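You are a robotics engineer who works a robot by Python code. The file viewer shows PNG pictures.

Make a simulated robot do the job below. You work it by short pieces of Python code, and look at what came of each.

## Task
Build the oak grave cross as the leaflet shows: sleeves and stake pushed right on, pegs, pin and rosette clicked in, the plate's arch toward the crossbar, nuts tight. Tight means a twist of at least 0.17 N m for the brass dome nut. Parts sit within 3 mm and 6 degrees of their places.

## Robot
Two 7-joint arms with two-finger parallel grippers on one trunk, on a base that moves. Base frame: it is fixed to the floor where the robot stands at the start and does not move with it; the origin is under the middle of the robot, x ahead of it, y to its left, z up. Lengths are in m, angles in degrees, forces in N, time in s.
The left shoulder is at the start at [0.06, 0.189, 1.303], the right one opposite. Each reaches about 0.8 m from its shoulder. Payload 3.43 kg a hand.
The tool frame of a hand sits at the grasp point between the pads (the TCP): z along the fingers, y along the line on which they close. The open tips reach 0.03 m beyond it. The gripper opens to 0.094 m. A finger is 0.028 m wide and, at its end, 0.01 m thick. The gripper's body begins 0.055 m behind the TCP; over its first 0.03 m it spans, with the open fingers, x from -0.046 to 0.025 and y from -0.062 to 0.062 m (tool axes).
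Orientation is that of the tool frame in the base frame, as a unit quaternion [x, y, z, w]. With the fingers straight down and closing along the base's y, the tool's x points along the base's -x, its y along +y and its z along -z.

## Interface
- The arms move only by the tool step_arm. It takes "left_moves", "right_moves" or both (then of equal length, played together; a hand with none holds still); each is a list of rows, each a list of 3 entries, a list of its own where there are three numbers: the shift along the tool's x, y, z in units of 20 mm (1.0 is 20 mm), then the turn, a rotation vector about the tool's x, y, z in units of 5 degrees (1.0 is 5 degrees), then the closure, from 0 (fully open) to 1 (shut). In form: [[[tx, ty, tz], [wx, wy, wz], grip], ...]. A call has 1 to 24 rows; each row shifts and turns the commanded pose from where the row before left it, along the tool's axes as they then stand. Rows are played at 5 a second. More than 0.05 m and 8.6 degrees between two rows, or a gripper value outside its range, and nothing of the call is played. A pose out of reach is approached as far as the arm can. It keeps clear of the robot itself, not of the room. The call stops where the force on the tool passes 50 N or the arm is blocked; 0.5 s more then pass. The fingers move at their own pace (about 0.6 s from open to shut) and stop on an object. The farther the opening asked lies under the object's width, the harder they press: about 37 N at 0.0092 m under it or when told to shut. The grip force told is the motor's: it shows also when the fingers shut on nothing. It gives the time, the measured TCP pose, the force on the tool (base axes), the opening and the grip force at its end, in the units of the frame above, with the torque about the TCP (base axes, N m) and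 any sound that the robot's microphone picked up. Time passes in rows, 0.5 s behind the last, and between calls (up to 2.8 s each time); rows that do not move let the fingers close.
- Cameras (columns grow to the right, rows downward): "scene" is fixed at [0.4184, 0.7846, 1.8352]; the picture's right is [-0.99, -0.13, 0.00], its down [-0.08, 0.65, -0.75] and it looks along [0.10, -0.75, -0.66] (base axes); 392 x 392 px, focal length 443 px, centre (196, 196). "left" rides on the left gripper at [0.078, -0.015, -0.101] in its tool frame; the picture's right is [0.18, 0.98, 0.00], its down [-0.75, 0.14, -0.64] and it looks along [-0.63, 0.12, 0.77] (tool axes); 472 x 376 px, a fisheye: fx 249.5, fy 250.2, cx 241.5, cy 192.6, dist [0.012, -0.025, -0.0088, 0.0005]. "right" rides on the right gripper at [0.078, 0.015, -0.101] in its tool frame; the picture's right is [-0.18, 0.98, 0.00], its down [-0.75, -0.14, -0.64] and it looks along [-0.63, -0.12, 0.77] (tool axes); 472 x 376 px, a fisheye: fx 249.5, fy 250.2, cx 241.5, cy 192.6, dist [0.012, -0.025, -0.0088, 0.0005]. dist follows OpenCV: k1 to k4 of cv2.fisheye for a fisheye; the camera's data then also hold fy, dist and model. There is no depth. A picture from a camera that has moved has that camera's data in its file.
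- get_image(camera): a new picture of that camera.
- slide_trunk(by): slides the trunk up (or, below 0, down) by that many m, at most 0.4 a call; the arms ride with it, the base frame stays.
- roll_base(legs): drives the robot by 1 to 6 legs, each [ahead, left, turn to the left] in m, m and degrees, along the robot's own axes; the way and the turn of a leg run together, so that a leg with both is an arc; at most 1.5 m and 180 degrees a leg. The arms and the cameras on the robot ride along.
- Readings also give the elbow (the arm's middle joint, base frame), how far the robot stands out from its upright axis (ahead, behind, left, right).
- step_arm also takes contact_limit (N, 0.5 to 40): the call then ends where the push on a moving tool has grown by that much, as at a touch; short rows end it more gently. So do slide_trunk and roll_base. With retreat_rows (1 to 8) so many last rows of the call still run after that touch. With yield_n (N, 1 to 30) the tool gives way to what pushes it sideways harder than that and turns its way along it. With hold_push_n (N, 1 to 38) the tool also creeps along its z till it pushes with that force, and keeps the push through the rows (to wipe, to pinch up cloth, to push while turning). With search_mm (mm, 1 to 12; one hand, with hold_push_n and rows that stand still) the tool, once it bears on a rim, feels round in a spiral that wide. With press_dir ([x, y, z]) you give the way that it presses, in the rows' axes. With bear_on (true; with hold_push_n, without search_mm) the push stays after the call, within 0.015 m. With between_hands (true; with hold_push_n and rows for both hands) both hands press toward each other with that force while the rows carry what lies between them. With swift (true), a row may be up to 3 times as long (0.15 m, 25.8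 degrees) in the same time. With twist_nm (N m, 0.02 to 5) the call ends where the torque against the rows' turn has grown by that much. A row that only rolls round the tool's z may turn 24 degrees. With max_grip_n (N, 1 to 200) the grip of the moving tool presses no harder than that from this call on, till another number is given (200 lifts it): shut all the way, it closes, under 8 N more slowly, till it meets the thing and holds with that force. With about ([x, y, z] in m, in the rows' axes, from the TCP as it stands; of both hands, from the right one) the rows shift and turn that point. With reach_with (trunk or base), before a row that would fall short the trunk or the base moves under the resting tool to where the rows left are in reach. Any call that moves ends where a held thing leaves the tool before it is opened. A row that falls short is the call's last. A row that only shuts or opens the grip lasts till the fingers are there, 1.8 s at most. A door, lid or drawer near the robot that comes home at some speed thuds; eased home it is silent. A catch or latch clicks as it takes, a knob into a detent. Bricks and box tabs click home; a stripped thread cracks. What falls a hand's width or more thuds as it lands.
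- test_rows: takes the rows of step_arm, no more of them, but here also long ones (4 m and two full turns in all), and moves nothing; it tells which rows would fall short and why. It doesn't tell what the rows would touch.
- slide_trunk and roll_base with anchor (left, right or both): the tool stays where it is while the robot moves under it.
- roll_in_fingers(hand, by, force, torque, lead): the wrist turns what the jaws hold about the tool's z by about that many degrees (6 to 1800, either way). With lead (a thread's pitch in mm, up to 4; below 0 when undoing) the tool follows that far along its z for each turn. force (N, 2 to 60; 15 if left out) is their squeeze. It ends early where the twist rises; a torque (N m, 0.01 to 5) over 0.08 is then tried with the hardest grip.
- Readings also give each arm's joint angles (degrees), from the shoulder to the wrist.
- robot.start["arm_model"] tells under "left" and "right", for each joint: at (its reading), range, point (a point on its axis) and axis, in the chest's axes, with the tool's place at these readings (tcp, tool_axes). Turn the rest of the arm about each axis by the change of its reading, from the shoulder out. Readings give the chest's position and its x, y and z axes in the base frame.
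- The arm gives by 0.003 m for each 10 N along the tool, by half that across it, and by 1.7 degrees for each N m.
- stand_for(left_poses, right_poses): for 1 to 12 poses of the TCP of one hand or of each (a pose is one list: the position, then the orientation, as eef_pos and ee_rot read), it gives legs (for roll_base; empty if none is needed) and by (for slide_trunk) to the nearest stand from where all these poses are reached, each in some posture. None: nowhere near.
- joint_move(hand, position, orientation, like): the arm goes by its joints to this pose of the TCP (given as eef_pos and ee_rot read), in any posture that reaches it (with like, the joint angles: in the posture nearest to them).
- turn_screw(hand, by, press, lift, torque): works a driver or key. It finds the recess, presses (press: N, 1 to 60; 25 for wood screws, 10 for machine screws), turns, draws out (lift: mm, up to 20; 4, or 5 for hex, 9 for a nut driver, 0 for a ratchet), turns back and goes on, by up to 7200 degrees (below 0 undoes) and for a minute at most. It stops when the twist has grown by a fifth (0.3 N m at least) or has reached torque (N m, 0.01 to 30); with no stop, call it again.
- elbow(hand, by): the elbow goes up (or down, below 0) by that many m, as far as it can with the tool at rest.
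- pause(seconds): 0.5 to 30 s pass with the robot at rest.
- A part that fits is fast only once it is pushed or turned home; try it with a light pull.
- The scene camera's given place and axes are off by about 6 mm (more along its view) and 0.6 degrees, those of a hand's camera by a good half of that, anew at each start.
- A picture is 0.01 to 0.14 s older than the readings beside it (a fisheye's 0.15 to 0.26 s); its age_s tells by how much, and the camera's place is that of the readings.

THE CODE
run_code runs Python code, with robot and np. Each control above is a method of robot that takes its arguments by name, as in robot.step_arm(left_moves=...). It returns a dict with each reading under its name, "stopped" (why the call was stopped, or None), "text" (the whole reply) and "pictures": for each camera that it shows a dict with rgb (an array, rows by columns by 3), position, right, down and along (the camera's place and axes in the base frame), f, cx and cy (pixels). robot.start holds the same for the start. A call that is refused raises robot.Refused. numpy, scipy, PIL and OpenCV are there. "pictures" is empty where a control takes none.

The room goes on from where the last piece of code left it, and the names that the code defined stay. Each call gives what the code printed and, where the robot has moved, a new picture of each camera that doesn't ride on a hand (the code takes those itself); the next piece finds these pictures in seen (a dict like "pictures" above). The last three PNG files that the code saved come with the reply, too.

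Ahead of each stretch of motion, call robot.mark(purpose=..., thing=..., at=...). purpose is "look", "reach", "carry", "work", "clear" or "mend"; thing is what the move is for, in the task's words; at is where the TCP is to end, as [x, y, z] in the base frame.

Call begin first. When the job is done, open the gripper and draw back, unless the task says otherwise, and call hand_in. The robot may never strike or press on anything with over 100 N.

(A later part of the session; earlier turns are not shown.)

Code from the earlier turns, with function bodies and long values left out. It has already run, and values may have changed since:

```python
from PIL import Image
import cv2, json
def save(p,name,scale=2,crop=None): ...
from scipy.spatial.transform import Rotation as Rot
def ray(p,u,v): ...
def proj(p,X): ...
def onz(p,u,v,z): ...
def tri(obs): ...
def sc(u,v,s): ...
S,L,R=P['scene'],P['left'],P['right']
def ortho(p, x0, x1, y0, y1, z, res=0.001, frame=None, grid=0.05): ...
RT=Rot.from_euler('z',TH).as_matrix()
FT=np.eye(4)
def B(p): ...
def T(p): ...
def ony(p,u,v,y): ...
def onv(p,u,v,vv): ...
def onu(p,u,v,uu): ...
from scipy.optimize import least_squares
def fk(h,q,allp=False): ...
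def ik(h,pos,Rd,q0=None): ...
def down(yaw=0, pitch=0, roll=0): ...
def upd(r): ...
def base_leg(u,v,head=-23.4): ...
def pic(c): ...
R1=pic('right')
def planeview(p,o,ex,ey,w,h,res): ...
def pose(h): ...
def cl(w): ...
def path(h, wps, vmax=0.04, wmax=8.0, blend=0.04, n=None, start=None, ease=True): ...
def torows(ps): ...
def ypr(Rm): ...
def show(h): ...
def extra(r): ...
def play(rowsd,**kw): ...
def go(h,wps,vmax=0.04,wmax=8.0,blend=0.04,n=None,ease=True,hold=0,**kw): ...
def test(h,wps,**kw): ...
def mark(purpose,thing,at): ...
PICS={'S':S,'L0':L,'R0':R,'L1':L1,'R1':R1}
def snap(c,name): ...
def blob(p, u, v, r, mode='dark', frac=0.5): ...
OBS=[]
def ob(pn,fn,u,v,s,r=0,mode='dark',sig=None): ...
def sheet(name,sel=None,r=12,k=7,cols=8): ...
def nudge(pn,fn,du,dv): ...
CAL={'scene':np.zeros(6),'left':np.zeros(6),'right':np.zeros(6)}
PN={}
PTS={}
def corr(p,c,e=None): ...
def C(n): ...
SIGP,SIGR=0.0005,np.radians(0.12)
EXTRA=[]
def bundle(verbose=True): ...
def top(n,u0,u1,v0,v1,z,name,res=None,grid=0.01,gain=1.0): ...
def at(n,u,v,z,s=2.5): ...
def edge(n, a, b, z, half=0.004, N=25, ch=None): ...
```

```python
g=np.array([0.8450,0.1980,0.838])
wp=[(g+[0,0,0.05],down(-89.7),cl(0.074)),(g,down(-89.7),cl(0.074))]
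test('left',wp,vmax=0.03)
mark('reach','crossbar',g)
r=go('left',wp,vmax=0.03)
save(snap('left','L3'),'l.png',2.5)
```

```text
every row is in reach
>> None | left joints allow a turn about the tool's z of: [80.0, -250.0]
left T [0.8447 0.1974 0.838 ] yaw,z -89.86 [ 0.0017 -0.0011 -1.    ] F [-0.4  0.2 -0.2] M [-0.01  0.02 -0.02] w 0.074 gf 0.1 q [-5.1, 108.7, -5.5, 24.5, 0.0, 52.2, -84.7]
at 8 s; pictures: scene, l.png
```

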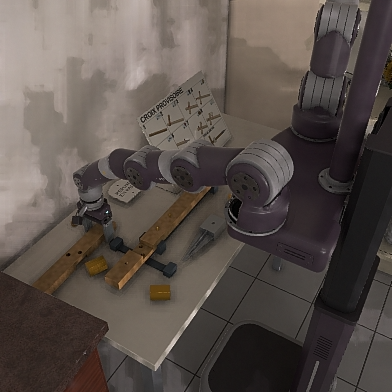

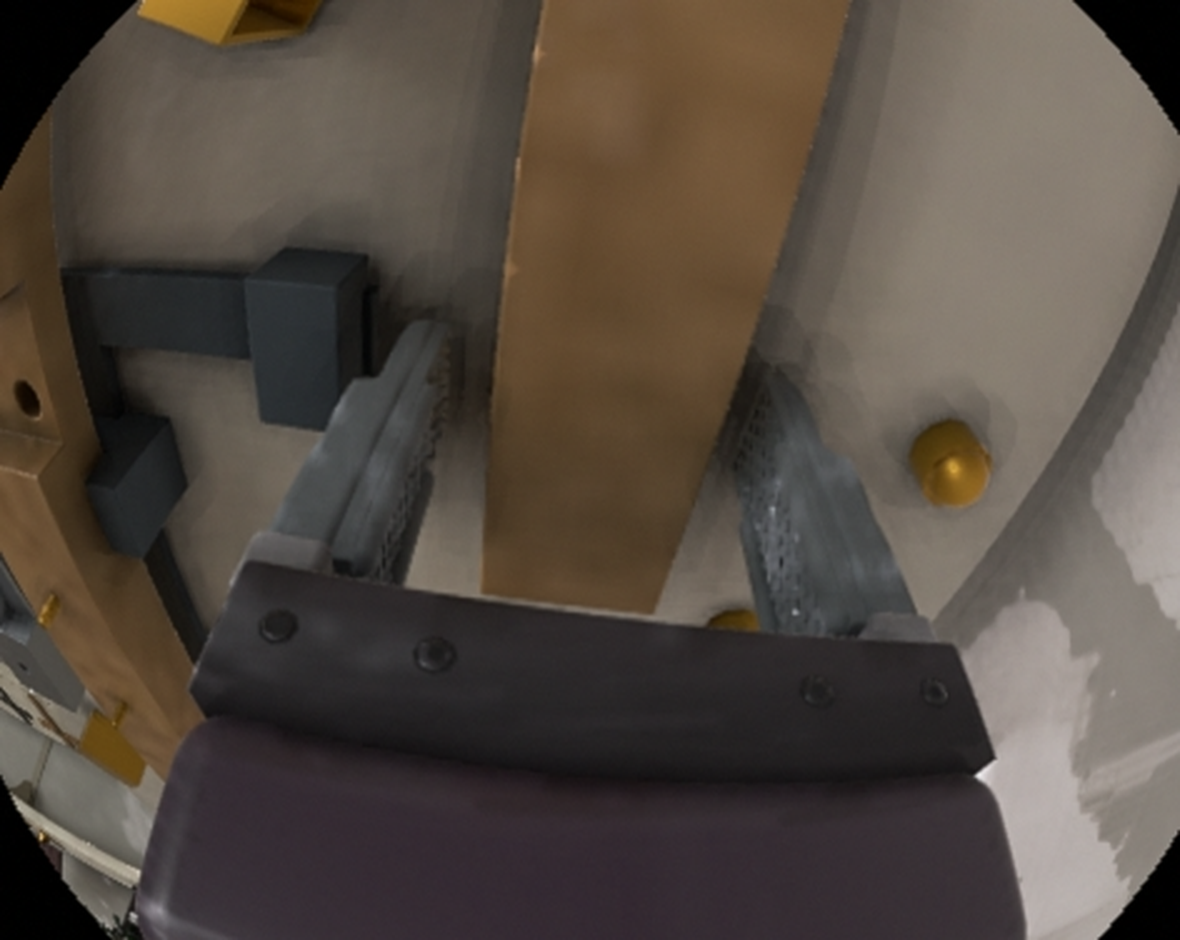

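```python
p=snap('scene','S3')
a=np.hstack([S['rgb'][180:320,20:180],p['rgb'][180:320,20:180]])
save(a,'a.png',4.5)
top('L3',0.66,0.98,0.03,0.33,0.8305,'b.png')
print(T(PICS['L3']['position']))
```

```text
[0.8294 0.2748 0.9378]
at 8 s; pictures: a.png, b.png
```

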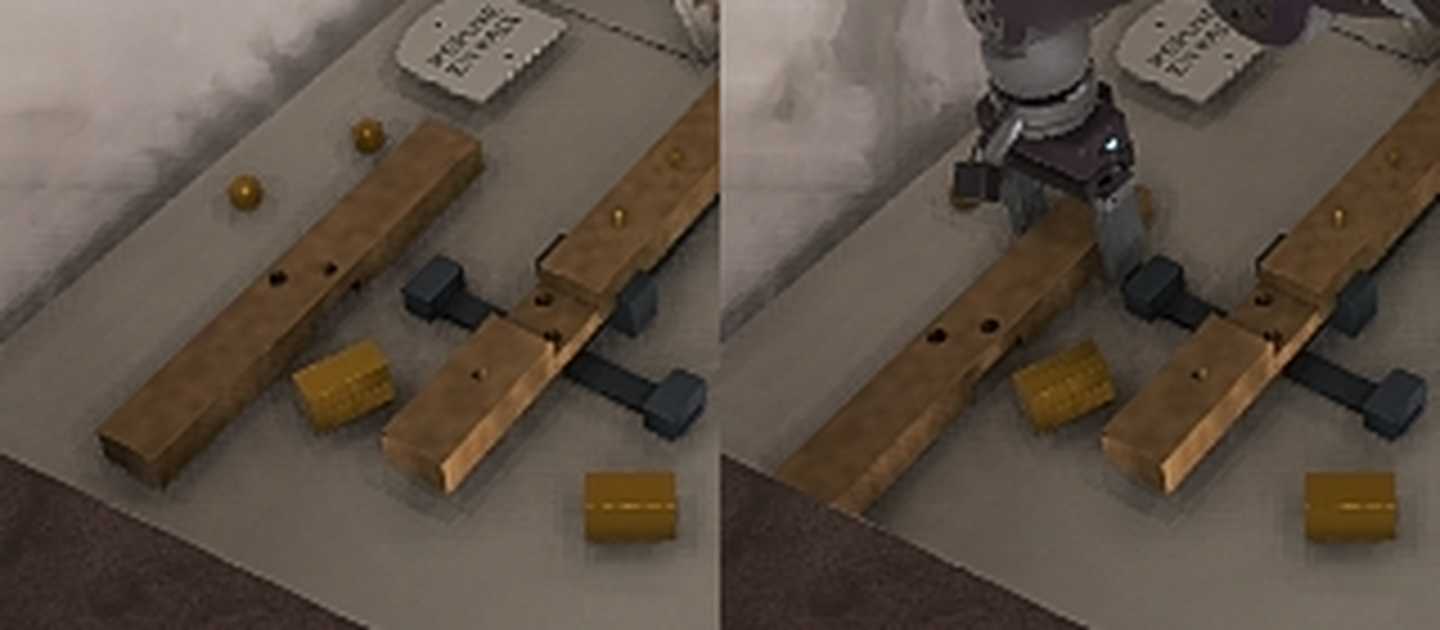

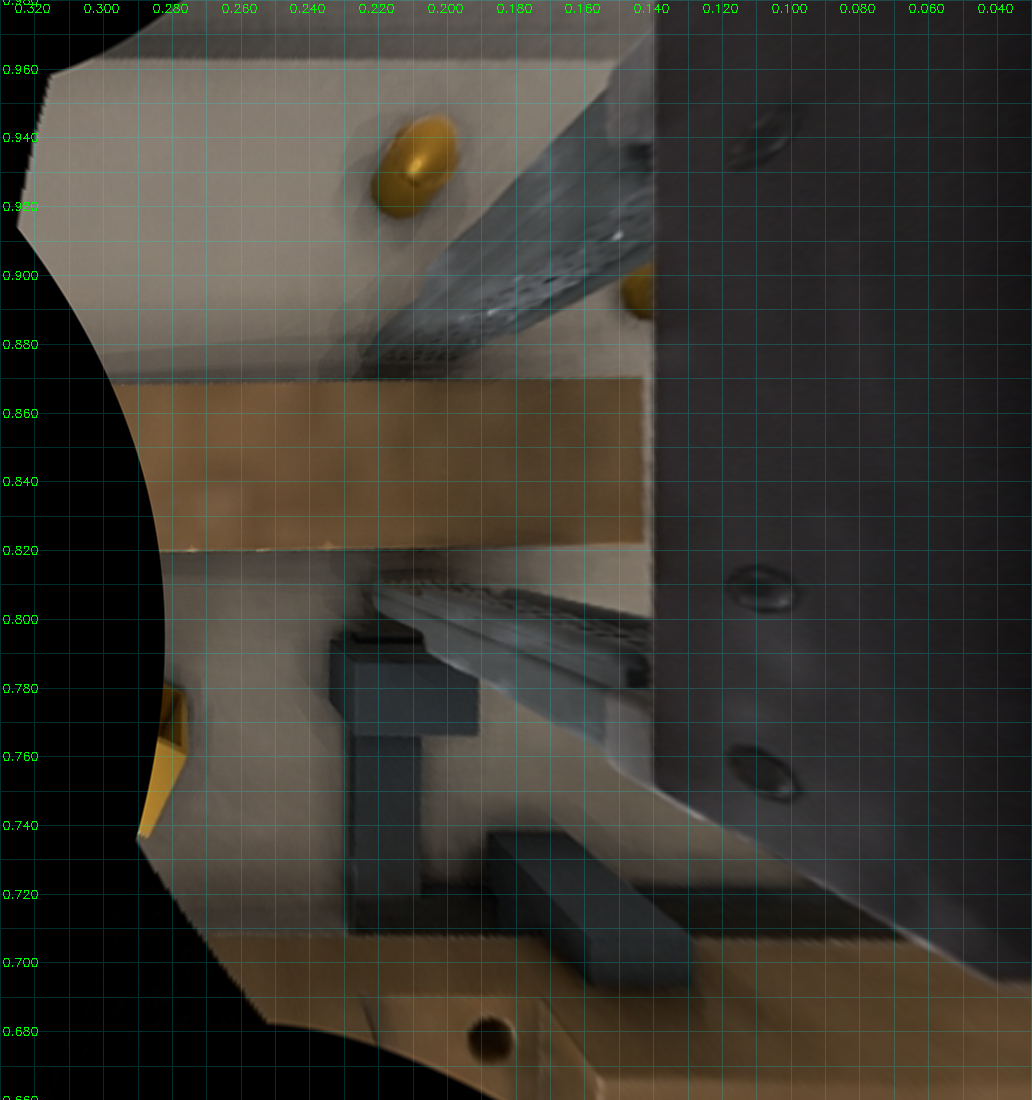

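```python
S3=PICS['S3']
for (u,v) in [(20+(936-720)/4.5,180+336/4.5),(20+(990-720)/4.5,180+326/4.5)]:
    uu,vv=blob(S3,u-0.5,v-0.5,4); print(T(onz(C('S3'),uu,vv,0.8305)))
print(edge('L3',(0.8205,0.15),(0.8195,0.28),0.8305,ch=(1,0,-1)),edge('L3',(0.8695,0.15),(0.8695,0.28),0.8305,ch=(1,0,-1)))
print(edge('L3',(0.825,0.143),(0.865,0.143),0.8305,ch=(1,0,-1),half=0.002))
print('sleeve',[at('L3',u,v,0.836) for u,v in [(222,43),(140,12)]],[at('L3',u,v,0.80) for u,v in [(305,33)]])
print('cabinet foot',[at('L1',u,v,0.80) for u,v in [(975,520),(1135,205),(1060,370)]])
p=snap('left','L3b'); print(np.abs(p['rgb'].astype(int)-PICS['L3']['rgb']).mean())
```

```text
[0.8561 0.3248 0.8305]
[0.832  0.3001 0.8305]
(array([0.8217, 0.15  ]), array([0.8195, 0.28  ]), 0.09) (array([0.8704, 0.15  ]), array([0.8683, 0.28  ]), 0.06)
(array([0.825 , 0.1426]), array([0.865 , 0.1428]), 0.31)
sleeve [array([0.7645, 0.276 , 0.836 ]), array([0.7421, 0.2867, 0.836 ])] [array([0.7643, 0.276 , 0.8   ])]
cabinet foot [array([0.8807, 0.4763, 0.8   ]), array([0.5445, 0.4732, 0.8   ]), array([0.7087, 0.4698, 0.8   ])]
4.860886975598029
at 8 s; pictures: none, as the robot has not moved
```

```python
g=np.array([0.8448,0.2575,0.838])
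mark('reach','crossbar',g)
r=go('left',[(g,down(-89.3),cl(0.068))],vmax=0.025)
p=snap('left','L4'); save(p,'l.png',2.5)
o=[T(onz(C('L4'),*blob(p,*proj(C('L4'),B([0.832,0.3001,0.8305])),18),0.8305))]
print(o)
if abs(o[0][1]-0.3)<0.004:
    r=play({'left':[[[0,0,0],[0,0,0],1.0]]})
    save(snap('left','L5'),'l2.png',2.5)
```

```text
>> None | left joints allow a turn about the tool's z of: [80.0, -260.0]
left T [0.8461 0.2577 0.8375] yaw,z -89.28 [ 0.0001 -0.0072 -1.    ] F [ 0.4 -0.1  0.1] M [ 0.04 -0.    0.01] w 0.0684 gf 0.1 q [1.6, 106.2, -3.4, 26.9, 0.6, 50.1, -91.3]
[array([0.8323, 0.3025, 0.8305])]
>> None | left joints allow a turn about the tool's z of: [80.0, -260.0]
left T [0.8462 0.2576 0.8376] yaw,z -89.35 [-0.0005 -0.0044 -1.    ] F [ 0.5  0.4 -0.3] M [ 0.32 -0.04  0.11] w 0.0494 gf 36.8 q [1.5, 106.7, -3.7, 26.4, 0.5, 50.6, -91.1]
at 10 s; pictures: scene, l.png, l2.png
```

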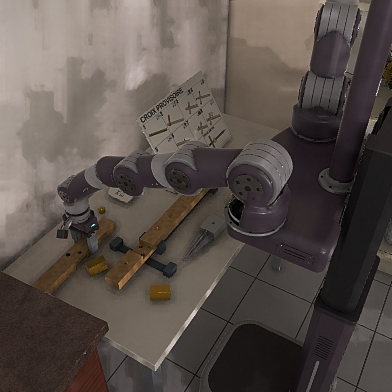

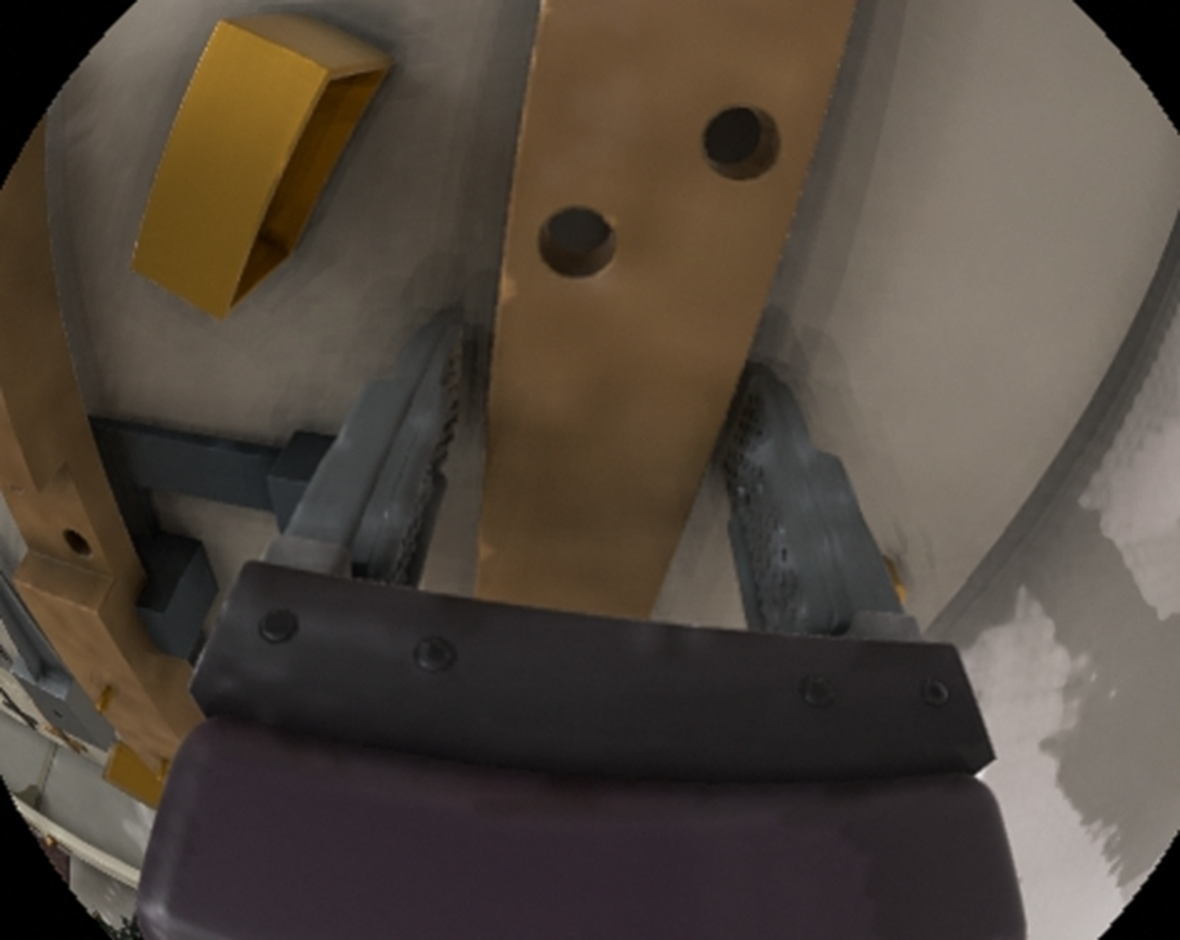

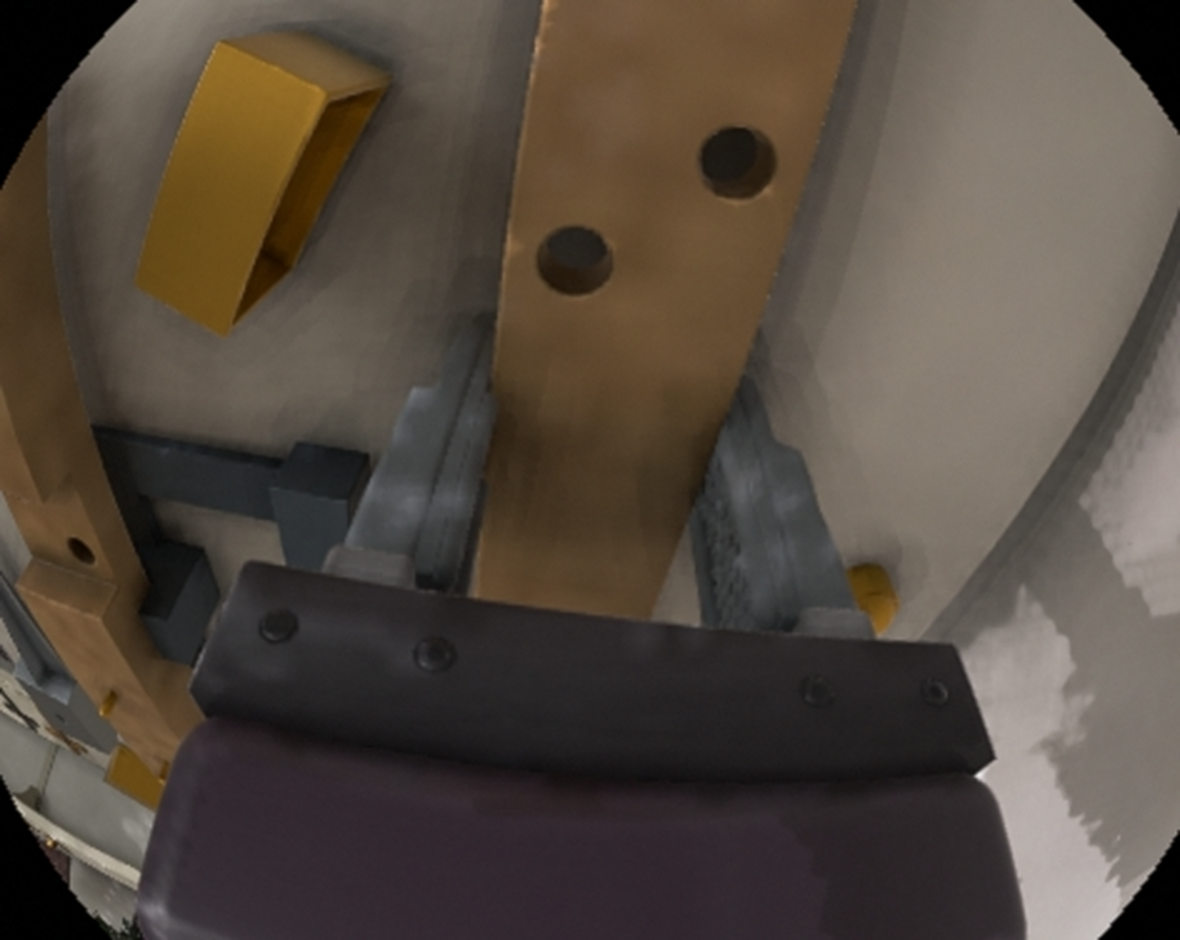

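```python
r=robot.get_image(camera='left'); print(r['text'][:200], r['pictures']['left']['age_s'])
r=robot.get_image(camera='left'); print(r['text'][:200], r['pictures']['left']['age_s'])
p=snap('left','L5')
def shift(a,b,box):
    A=cv2.cvtColor(PICS[a]['rgb'],cv2.COLOR_RGB2GRAY)[box[1]:box[3],box[0]:box[2]].astype(np.float32); Bb=cv2.cvtColor(PICS[b]['rgb'],cv2.COLOR_RGB2GRAY)[box[1]:box[3],box[0]:box[2]].astype(np.float32)
    return cv2.phaseCorrelate(A,Bb,cv2.createHanningWindow(A.shape[::-1],cv2.CV_32F))
print(shift('L3','L3b',(0,80,150,230)))
def autoob(pn,fn,r,mode='dark',sig=None,frac=0.5):
    u,v=proj(C(pn),B(PTS[fn])); ob(pn,fn,u,v,1,r,mode,sig)
autoob('L3b','hB',10); autoob('L5','hB',8)
ob('L3b','post1',246,281,2.5); ob('L3b','post2',338,285,2.5); ob('L2','post1',400,204,2.5); ob('L2','post2',468,207,2.5); ob('L5','post1',273,485,2.5); ob('L5','post2',352,496,2.5)
ob('L3b','post3',260,421,2.5); ob('L2','post3',398,297,2.5); ob('L1','post1',797,368,2.5); ob('L1','post2',791,396,2.5); ob('L1','post3',738,358,2.5)
ob('L3b','nc2',38,477,2.5); ob('L5','nc2',103,617,2.5)
ob('L5','sl1',228,337,2.5); ob('L5','sl2',137,283,2.5);ob('L5','sl3',325,93,2.5);ob('L5','sl4',220,42,2.5)
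ob('L2','sl1',416,57,2.5); ob('L2','sl2',351,29,2.5); ob('L3b','sl1',222,44,2.5); ob('L3b','sl2',139,14,2.5)
ob('L1','sl1',900,373,2.5); ob('L1','sl2',878,393,2.5); ob('L1','sl3',917,439,2.5); ob('L1','sl4',938,415,2.5)
for f in ('sl1','sl2'): pass
sheet('a.png',['L1','L2','L3b','L5'],cols=9)
```

```text
taken 0.257
taken 0.257
((0.006468059130241954, 0.009475679429371553), 0.9830987603081597)
at 10 s; pictures: a.png
```

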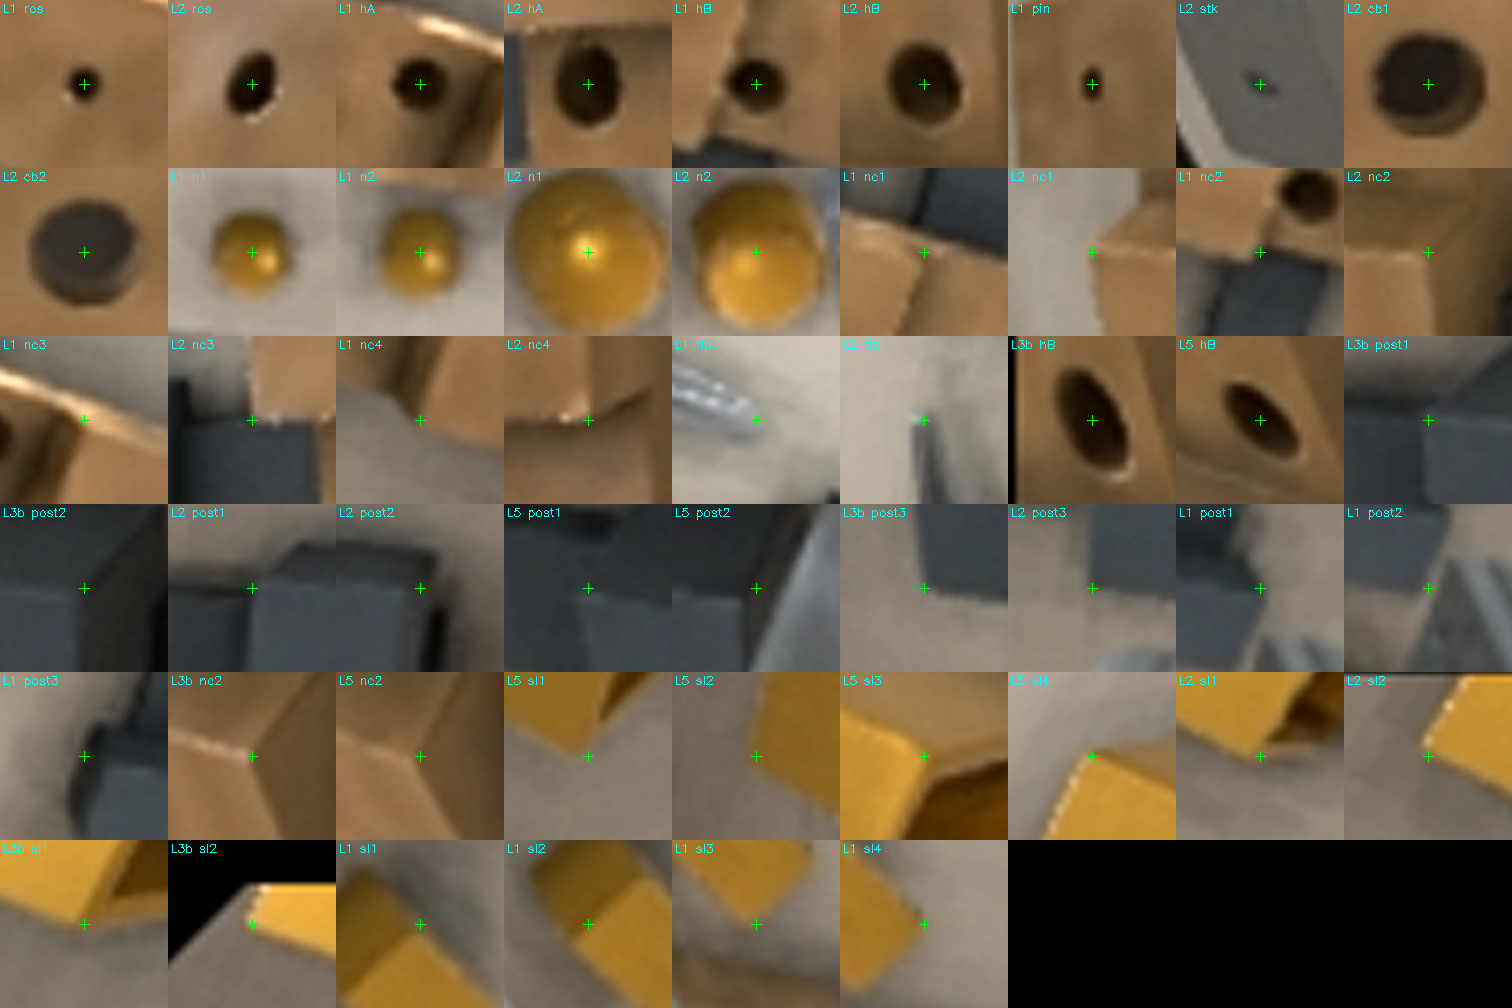

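```python
p0,R0=pose('left')
tgt=np.array([0.727,0.205,0.900])
wp=[(p0+[0,-0.012,0.06],R0,1.0),(np.array([0.745,0.212,0.93]),down(-8),1.0),(tgt,down(-0.2),1.0)]
test('left',wp,vmax=0.03)
mark('carry','crossbar',[0.727,0.205,0.86])
r=go('left',wp,vmax=0.03,wmax=7,hold=2)
save(snap('left','L6'),'l.png',2.5)
```

```text
every row is in reach
>> None | left joints allow a turn about the tool's z of: [170.0, -160.0]
left T [0.7258 0.205  0.8994] yaw,z -0.5 [ 0.0016  0.0024 -1.    ] F [ 0.4  0.3 -3.7] M [ 0.01 -0.18  0.02] w 0.0494 gf 36.8 q [-5.4, 65.3, 17.9, 81.1, -0.2, 15.5, 5.2]
at 14 s; pictures: scene, l.png
```

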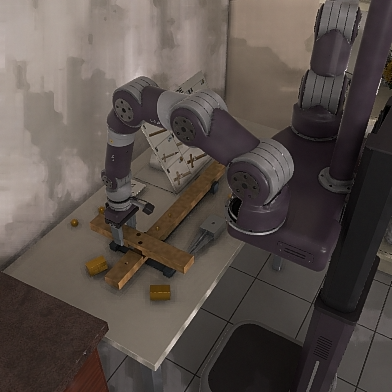

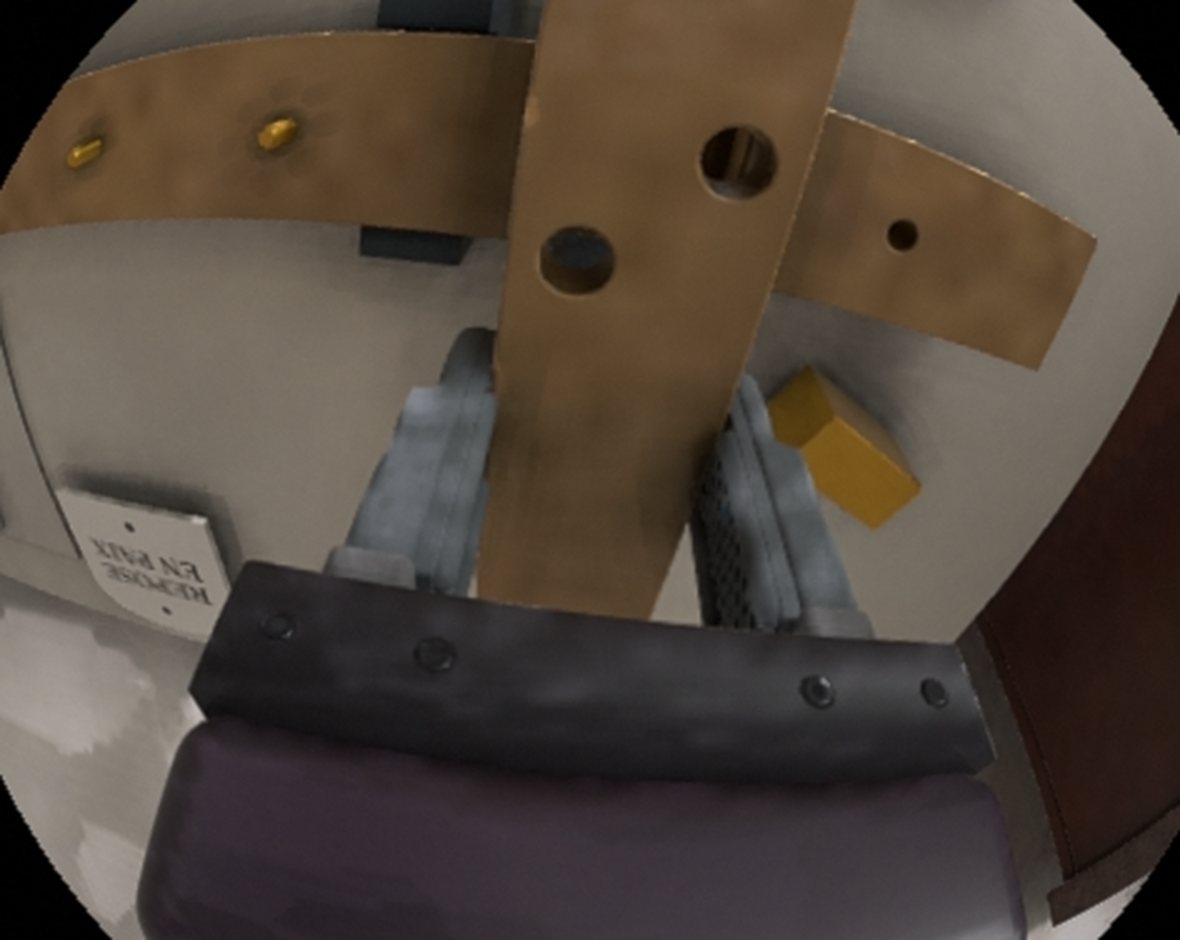

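```python
for a in [('L3b','post1',-.7,0),('L3b','post2',-1,0),('L5','post1',-1.5,.3),('L5','post2',-2,1),('L2','post2',-1,0),('L2','post3',-.5,0),('L3b','post3',0,.4),('L1','post2',0,.4),('L1','post3',1.5,1),('L1','post1',0,.5),('L5','sl1',-1.2,.4),('L5','sl2',-.8,1),('L1','sl1',0,1),('L1','sl2',-2.3,1.8),('L1','sl3',-.5,0),('L3b','sl1',-.3,.3),('L3b','sl2',-.5,.5),('L2','sl1',0,.3),('L2','sl2',-.8,-.5),('L2','sl2',0,0),('L5','nc2',-.5,.5),('L3b','nc2',-.4,0)]: nudge(*a)
OBS[:]=[o for o in OBS if o[1] not in('n1','n2') or o[0]!='L2']
autoob('L6','ros',10)
ob('L6','sl1',830,418,2.5); ob('L6','sl3',876,529,2.5); ob('L6','sl4',921,488,2.5)
OBS[:]=[o for o in OBS if o[1] not in('sl1','sl2','sl3','sl4') or o[0] not in('L1','L6')]
ob('L6','ph1',129,527,2.5,4); ob('L6','ph2',166,610,2.5,4); ob('L1','ph1',438,443,2.5,4); ob('L1','ph2',436,512,2.5,4)
ob('L6','he1',1098,238,2.5); ob('L6','he2',1037,371,2.5); ob('L1','he1',1023,292,2.5); ob('L1','he2',995,353,2.5)
PSIG={'L2':(0.003,0.8),'L3b':(0.003,0.3),'L1':(0.001,0.15)}
import inspect
def bundle(verbose=True):
    from collections import Counter
    cnt=Counter(o[1] for o in OBS); obs=[o for o in OBS if cnt[o[1]]>=2]
    fns=sorted({o[1] for o in obs}); pns=sorted({o[0] for o in obs if PICS[o[0]]['cam']!='scene'}); cams=['scene','left','right']
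    X0=[tri([(C(o[0]),o[2],o[3]) for o in obs if o[1]==f])[0] for f in fns]
    x0=np.r_[np.concatenate([CAL[c] for c in cams]),np.concatenate([PN.get(n,np.zeros(6)) for n in pns]),np.concatenate(X0)]
    byp={}
    for o in obs: byp.setdefault(o[0],[]).append(o)
    def un(x):
        return {c:x[6*i:6*i+6] for i,c in enumerate(cams)},{n:x[18+6*i:24+6*i] for i,n in enumerate(pns)},dict(zip(fns,x[18+6*len(pns):].reshape(-1,3)))
    cache={}
    def f(x):
        cal,pn,pts=un(x); res=[]
        for n,os in byp.items():
            key=(n,cal[PICS[n]['cam']].tobytes(),pn[n].tobytes() if n in pn else b'')
            if key not in cache: cache[key]=corr(PICS[n],cal[PICS[n]['cam']],pn.get(n))
            uv=proj(cache[key],np.array([pts[o[1]] for o in os]))
            res.append(((uv-np.array([o[2:4] for o in os]))/np.array([[o[4]] for o in os])).ravel())
        res.append(cal['scene']/np.r_[.004,.004,.008,[np.radians(.45)]*3])
        for c in cams[1:]: res.append(cal[c]/np.r_[.0025,.0025,.004,[np.radians(.3)]*3])
        for n in pns:
            a,b=PSIG.get(n,(0.0004,0.12)); res.append(pn[n]/np.r_[[a]*3,[np.radians(b)]*3])
        for e in EXTRA: res.append(np.atleast_1d(e(cal,pn,pts)))
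        return np.concatenate(res)
    s=least_squares(f,x0,loss='soft_l1',f_scale=2.0,x_scale=0.001,max_nfev=25)
    cal,pn,pts=un(s.x); CAL.update(cal); PN.update(pn); PTS.update({k:T(v) for k,v in pts.items()})
    sd=np.sqrt(np.diag(np.linalg.inv(s.jac.T@s.jac))); sc_,sp_,sx_=un(sd)
    for c in cams: print(c,np.round(cal[c][:3]*1000,1),np.round(np.degrees(cal[c][3:]),2),'sd',np.round(sc_[c][:3]*1000,1),np.round(np.degrees(sc_[c][3:]),2))
    if verbose:
        for fn in fns:
            if verbose is not True and fn not in verbose: continue
            print(fn,np.round(PTS[fn],4),'sd',np.round(sx_[fn]*1000,1),{o[0]:np.round(proj(C(o[0]),pts[fn])-o[2:4],1).tolist() for o in obs if o[1]==fn})
    print('pose noise',{n:np.round(np.r_[T(pn[n][:3])*1000,np.degrees(T(pn[n][3:]))],1).tolist() for n in pns[-12:]})
    print('cost',s.cost,len(s.fun)-len(s.x))
bundle()
top('L6',0.63,0.73,0.14,0.27,0.891,'a.png',grid=0.005)
```

```text
scene [ 0.8 -0.7  4.1] [ 0.01 -0.14 -0.08] sd [3.6 3.6 5. ] [0.17 0.15 0.28]
left [ 0.4 -0.8 -1.8] [ 0.09  0.05 -0.12] sd [0.9 2.1 2.6] [0.16 0.18 0.2 ]
right [ 0.  0. -0.] [-0. -0. -0.] sd [2.5 2.5 4. ] [0.3 0.3 0.3]
cb1 [0.8559 0.2626 0.8284] sd [1.3 1.2 4.4] {'S': [0.0, -0.0], 'L2': [0.0, -0.0]}
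cb2 [0.8314 0.2381 0.8278] sd [1.  1.2 4.3] {'S': [-0.3, 0.1], 'L2': [-0.1, 0.1]}
hA [0.6594 0.2153 0.837 ] sd [1.2 0.9 3.2] {'L0': [0.4, 0.1], 'L1': [0.1, -0.1], 'L2': [0.2, 0.2]}
hB [0.6827 0.1911 0.8369] sd [1.1 0.8 3.2] {'S': [-0.1, -0.1], 'L0': [-0.2, 0.0], 'L1': [0.3, -0.2], 'L2': [0.2, 0.1], 'L3b': [-0.1, 0.1], 'L5': [0.1, -0.1]}
he1 [0.6478 0.3386 0.8559] sd [3.6 6.5 8. ] {'L6': [-0.0, -0.0], 'L1': [0.0, 0.0]}
he2 [0.6976 0.344  0.8503] sd [10.8 11.5 15.4] {'L6': [0.1, -0.2], 'L1': [-0.2, 0.4]}
n1 [0.9523 0.1958 0.8049] sd [2.7 1.7 4.5] {'S': [0.0, 0.0], 'L1': [-0.0, 0.0]}
n2 [0.9143 0.1025 0.8042] sd [2.7 1.8 4.8] {'S': [0.0, 0.0], 'L1': [-0.0, 0.0]}
nc1 [0.646  0.1771 0.8517] sd [1.4 1.1 3.4] {'L1': [-0.7, 0.3], 'L2': [-0.5, -0.4]}
nc2 [0.6951 0.1775 0.8517] sd [1.3 0.9 3.2] {'L1': [-1.0, 0.5], 'L2': [0.0, 0.4], 'L3b': [-0.1, -0.6], 'L5': [-0.4, 0.1]}
nc3 [0.6463 0.229  0.8515] sd [1.4 1.1 3.3] {'L1': [0.2, -0.1], 'L2': [0.2, 0.1]}
nc4 [0.6954 0.2288 0.8524] sd [1.3 1.  3.4] {'L1': [-0.4, 0.1], 'L2': [-0.2, -0.2]}
ph1 [ 0.8675 -0.017   0.8193] sd [1.6 1.7 3.6] {'L6': [0.0, 0.1], 'L1': [-0.0, -0.1]}
ph2 [ 0.9372 -0.0182  0.8189] sd [2.  2.  3.8] {'L6': [-0.0, -0.0], 'L1': [0.0, 0.1]}
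pin [ 0.6685 -0.2784  0.8532] sd [1.9 8.9 8.9] {'S': [-0.0, 0.0], 'L1': [-0.0, -0.0]}
post1 [0.7584 0.2204 0.8201] sd [1.1 0.8 3.3] {'L3b': [-0.1, 0.3], 'L2': [0.3, -0.4], 'L5': [0.1, 0.1], 'L1': [0.3, -0.5]}
post2 [0.7825 0.222  0.8213] sd [1.  0.9 3.3] {'L3b': [0.2, -0.1], 'L2': [-0.6, -0.3], 'L5': [-0.0, 0.0], 'L1': [-1.0, 0.7]}
post3 [0.759  0.1821 0.8215] sd [1.2 0.9 3.4] {'L3b': [0.3, 0.1], 'L2': [0.0, 0.3], 'L1': [1.6, -0.7]}
ros [0.6718 0.2753 0.8522] sd [1.1 1.  3.2] {'S': [0.4, -0.2], 'L0': [-0.0, -0.1], 'L1': [-0.0, -0.0], 'L2': [-0.1, -0.2], 'L6': [-0.0, 0.1]}
sl1 [0.763  0.2759 0.8366] sd [1.3 1.  3.3] {'L5': [0.2, 0.1], 'L2': [-0.4, 0.1], 'L3b': [0.1, -0.2]}
sl2 [0.739  0.2864 0.8357] sd [1.4 1.1 3.3] {'L5': [-0.1, -0.1], 'L2': [0.3, -0.2], 'L3b': [-0.1, 0.3]}
stk [ 0.5438 -0.0088  0.8365] sd [1.3 1.3 3.5] {'S': [-0.0, 0.1], 'L0': [-0.1, 0.0], 'L2': [-0.0, -0.0]}
tip [0.552  0.1595 0.8181] sd [1.7 1.3 3.6] {'L1': [-0.2, 0.1], 'L2': [-0.2, -0.1]}
pose noise {'L0': [0.0, 0.0, 0.1, 0.0, -0.0, 0.0], 'L1': [-0.8, -0.2, -0.3, -0.0, 0.1, 0.0], 'L2': [-0.1, -1.2, -0.3, -0.5, -0.3, -0.0], 'L3b': [0.9, 0.4, 2.4, -0.0, 0.1, -0.1], 'L5': [0.0, 0.0, -0.0, 0.0, -0.0, -0.0], 'L6': [0.1, -0.0, -0.0, -0.0, -0.0, 0.0]}
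cost 15.287918894093401 59
at 14 s; pictures: a.png
```

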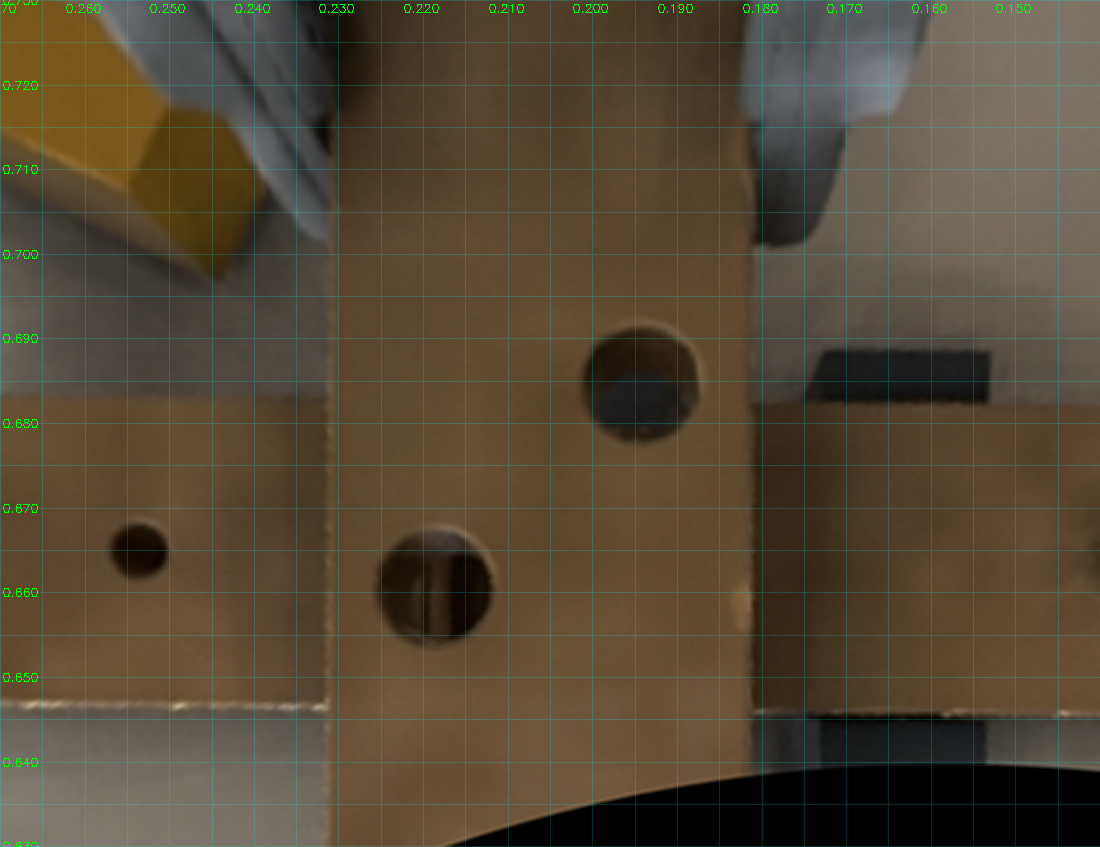

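```python
for z in (0.8905,0.8915):
    print(z,edge('L6',(0.645,0.2312),(0.70,0.2312),z,half=0.002),edge('L6',(0.645,0.181),(0.70,0.181),z,half=0.002))
for z in (0.852,):
    print(edge('L6',(0.646,0.06),(0.646,0.14),z,half=0.003),edge('L6',(0.696,0.06),(0.696,0.14),z,half=0.003))
    print(edge('L6',(0.646,0.25),(0.646,0.33),z,half=0.003),edge('L6',(0.696,0.25),(0.696,0.33),z,half=0.003))
    print(edge('L6',(0.65,0.343),(0.69,0.343),z,half=0.004))
    print(edge('L1',(0.644,-0.3),(0.646,0.15),z,half=0.003),edge('L1',(0.694,-0.3),(0.696,0.15),z,half=0.003))
```

```text
0.8905 (array([0.645 , 0.2321]), array([0.7   , 0.2309]), 0.29) (array([0.645 , 0.1811]), array([0.7   , 0.1811]), 0.07)
0.8915 (array([0.645 , 0.2318]), array([0.7   , 0.2304]), 0.3) (array([0.645 , 0.1812]), array([0.7   , 0.1812]), 0.07)
(array([0.6447, 0.06  ]), array([0.6456, 0.14  ]), 0.07) (array([0.6946, 0.06  ]), array([0.6955, 0.14  ]), 0.12)
(array([0.6476, 0.25  ]), array([0.6483, 0.33  ]), 0.06) (array([0.6966, 0.25  ]), array([0.6973, 0.33  ]), 0.12)
(array([0.65  , 0.3428]), array([0.69  , 0.3421]), 0.09)
(array([ 0.6442, -0.3   ]), array([0.6469, 0.15  ]), 0.28) (array([ 0.6936, -0.3   ]), array([0.6963, 0.15  ]), 0.14)
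at 14 s; pictures: none, as the robot has not moved
```

```python
p0,R0=pose('left')
Rz=lambda a:Rot.from_euler('z',a,degrees=True).as_matrix()
R1_=Rz(-0.45)@R0
d=np.array([-0.0013,-0.0033,0])
mark('carry','crossbar',p0+d+[0,0,-0.039])
r=go('left',[(p0+d+[0,0,-0.006],R1_,1.0),(p0+d+[0,0,-0.043],R1_,1.0)],vmax=0.004,blend=0.001,ease=False,contact_limit=10)
save(snap('left','L7'),'l.png',2.5)
```

```text
>> None | left joints allow a turn about the tool's z of: [170.0, -160.0]
left T [0.7234 0.2024 0.8595] yaw,z -0.61 [-0.0004  0.002  -1.    ] F [-2.2  0.7  4.8] M [-0.01 -0.15 -0.04] w 0.0494 gf 37.1 q [-5.9, 72.8, 17.5, 74.8, -0.3, 14.8, 5.6]
at 17 s; pictures: scene, l.png
```

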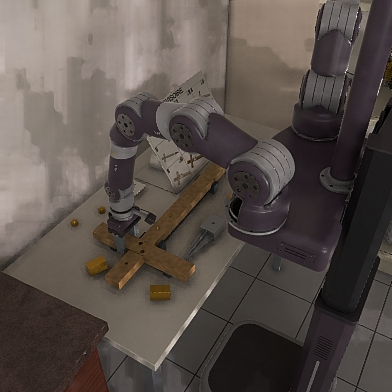

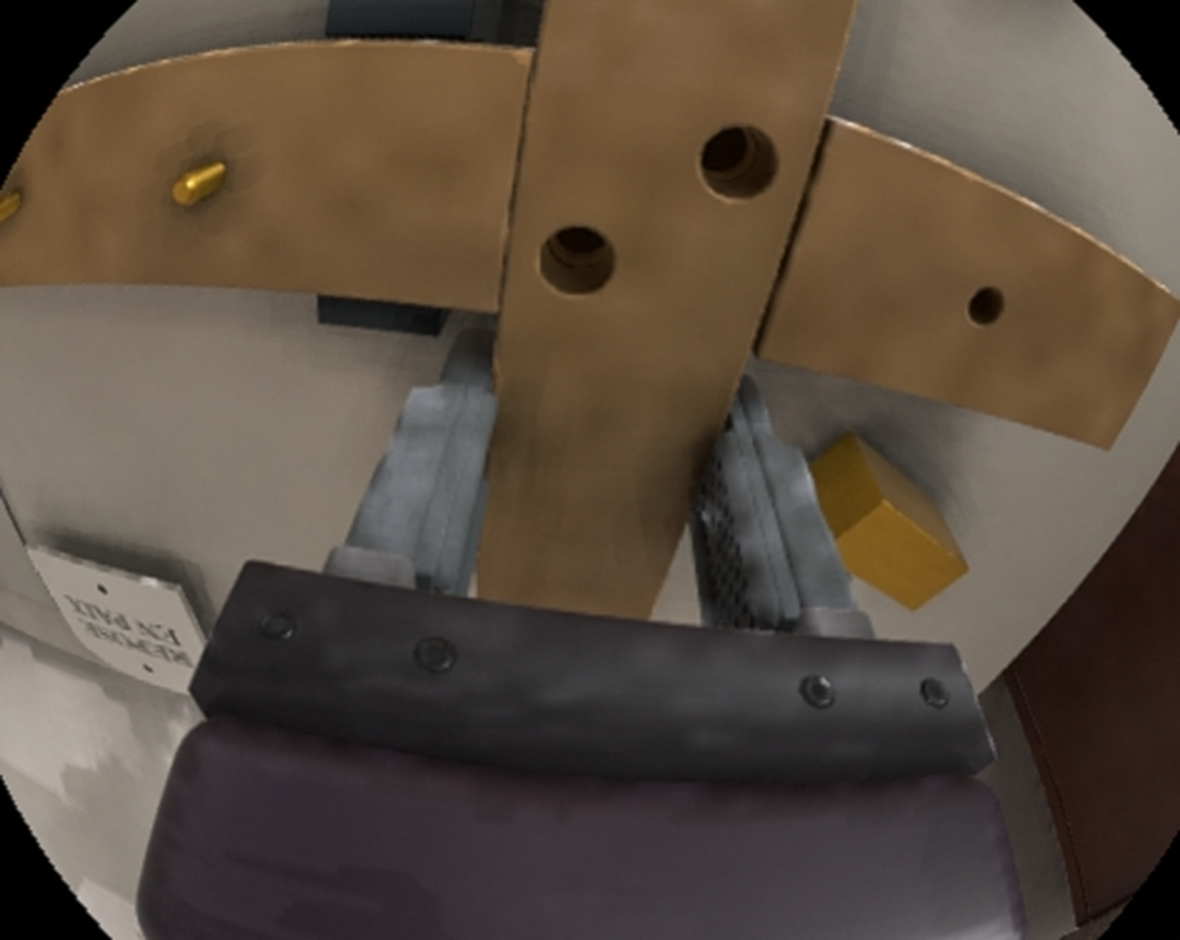

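```python
autoob('L7','ros',12)
ob('L7','ph1',102,590,2.5,4); ob('L7','ph2',148,668,2.5,3); ob('L7','he2',1108,450,2.5)
PSIG['L7']=(0.001,0.2)
for a in [('R0','peg1',625,438),('R1','peg1',781,340),('R0','peg2',552,425),('R1','peg2',703,351),('R0','rpin',468,412),('R1','rpin',615,366),('R0','rose',383,383),('R1','rose',522,372)]: ob(*a,2.5,sig=1.0)
ob('S','rpin',855,455,3,sig=0.7); ob('S','rose',872,439,3,sig=0.7)
for a in [('R0','rk1',657,394),('R1','rk1',802,292),('R0','rk2',360,345),('R1','rk2',483,340)]: ob(*a,2.5,sig=1.0)
bundle(['peg1','peg2','rpin','rose','rk1','rk2','ros','hA','hB'])
a=np.vstack([R['rgb'][125:200,130:280],R1['rgb'][105:180,180:330]]); save(a,'a.png',7)
save(S,'b.png',14,(255,132,310,185))
```

```text
scene [ 1.1 -0.7  4.8] [ 0.04 -0.17 -0.14] sd [3.6 3.6 4.9] [0.16 0.15 0.24]
left [ 0.4 -0.5 -2.1] [ 0.06  0.03 -0.14] sd [0.9 1.9 2.5] [0.15 0.18 0.19]
right [-0.9  0.6  2. ] [-0.1  -0.04 -0.1 ] sd [2.3 2.2 3.5] [0.27 0.28 0.29]
hA [0.6597 0.2153 0.8377] sd [1.1 0.9 2.9] {'L0': [0.4, 0.1], 'L1': [0.1, -0.1], 'L2': [0.2, 0.2]}
hB [0.683  0.1912 0.8376] sd [1.1 0.8 2.9] {'S': [-0.1, -0.1], 'L0': [-0.2, 0.0], 'L1': [0.3, -0.2], 'L2': [0.2, 0.1], 'L3b': [-0.1, 0.1], 'L5': [0.1, -0.1]}
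peg1 [ 0.5032 -0.3919  0.8267] sd [13.7  3.  20.4] {'R0': [-0.3, -0.2], 'R1': [0.4, 0.1]}
peg2 [ 0.5019 -0.4426  0.8293] sd [12.4  4.3 20.2] {'R0': [-0.3, -0.1], 'R1': [0.3, 0.0]}
rk1 [ 0.4942 -0.3659  0.7765] sd [14.8  3.4 25. ] {'R0': [0.8, 0.4], 'R1': [-0.9, -0.1]}
rk2 [ 0.4768 -0.5812  0.8112] sd [ 8.1 10.4 21.5] {'R0': [0.3, 0.1], 'R1': [-0.3, 0.0]}
ros [0.672  0.2753 0.8528] sd [1.1 1.  2.9] {'S': [0.4, -0.2], 'L0': [-0.1, -0.1], 'L1': [0.0, -0.0], 'L2': [-0.1, -0.2], 'L6': [-0.0, 0.1], 'L7': [-0.0, -0.0]}
rose [ 0.4997 -0.5606  0.82  ] sd [2.8 4.4 5.8] {'R0': [0.6, 0.7], 'R1': [-0.8, -0.4], 'S': [-0.0, 0.1]}
rpin [ 0.5007 -0.4986  0.8331] sd [2.8 3.5 5. ] {'R0': [0.2, -0.2], 'R1': [-0.1, -0.0], 'S': [-0.2, -0.2]}
pose noise {'L0': [0.0, 0.0, 0.1, -0.0, -0.0, 0.0], 'L1': [-0.7, -0.0, -0.3, -0.0, 0.1, 0.0], 'L2': [0.0, -1.1, -0.3, -0.4, -0.3, 0.0], 'L3b': [1.0, 0.5, 2.5, -0.0, 0.1, -0.1], 'L5': [0.0, 0.0, -0.0, 0.0, -0.0, -0.0], 'L6': [0.2, 0.0, 0.1, -0.0, -0.0, 0.0], 'L7': [-0.7, -0.5, -0.8, 0.1, 0.1, -0.1], 'R0': [0.0, 0.1, 0.0, 0.0, -0.0, 0.0], 'R1': [-0.1, -0.1, -0.0, -0.0, 0.0, -0.0]}
cost 19.162949222883597 77
at 17 s; pictures: a.png, b.png
```

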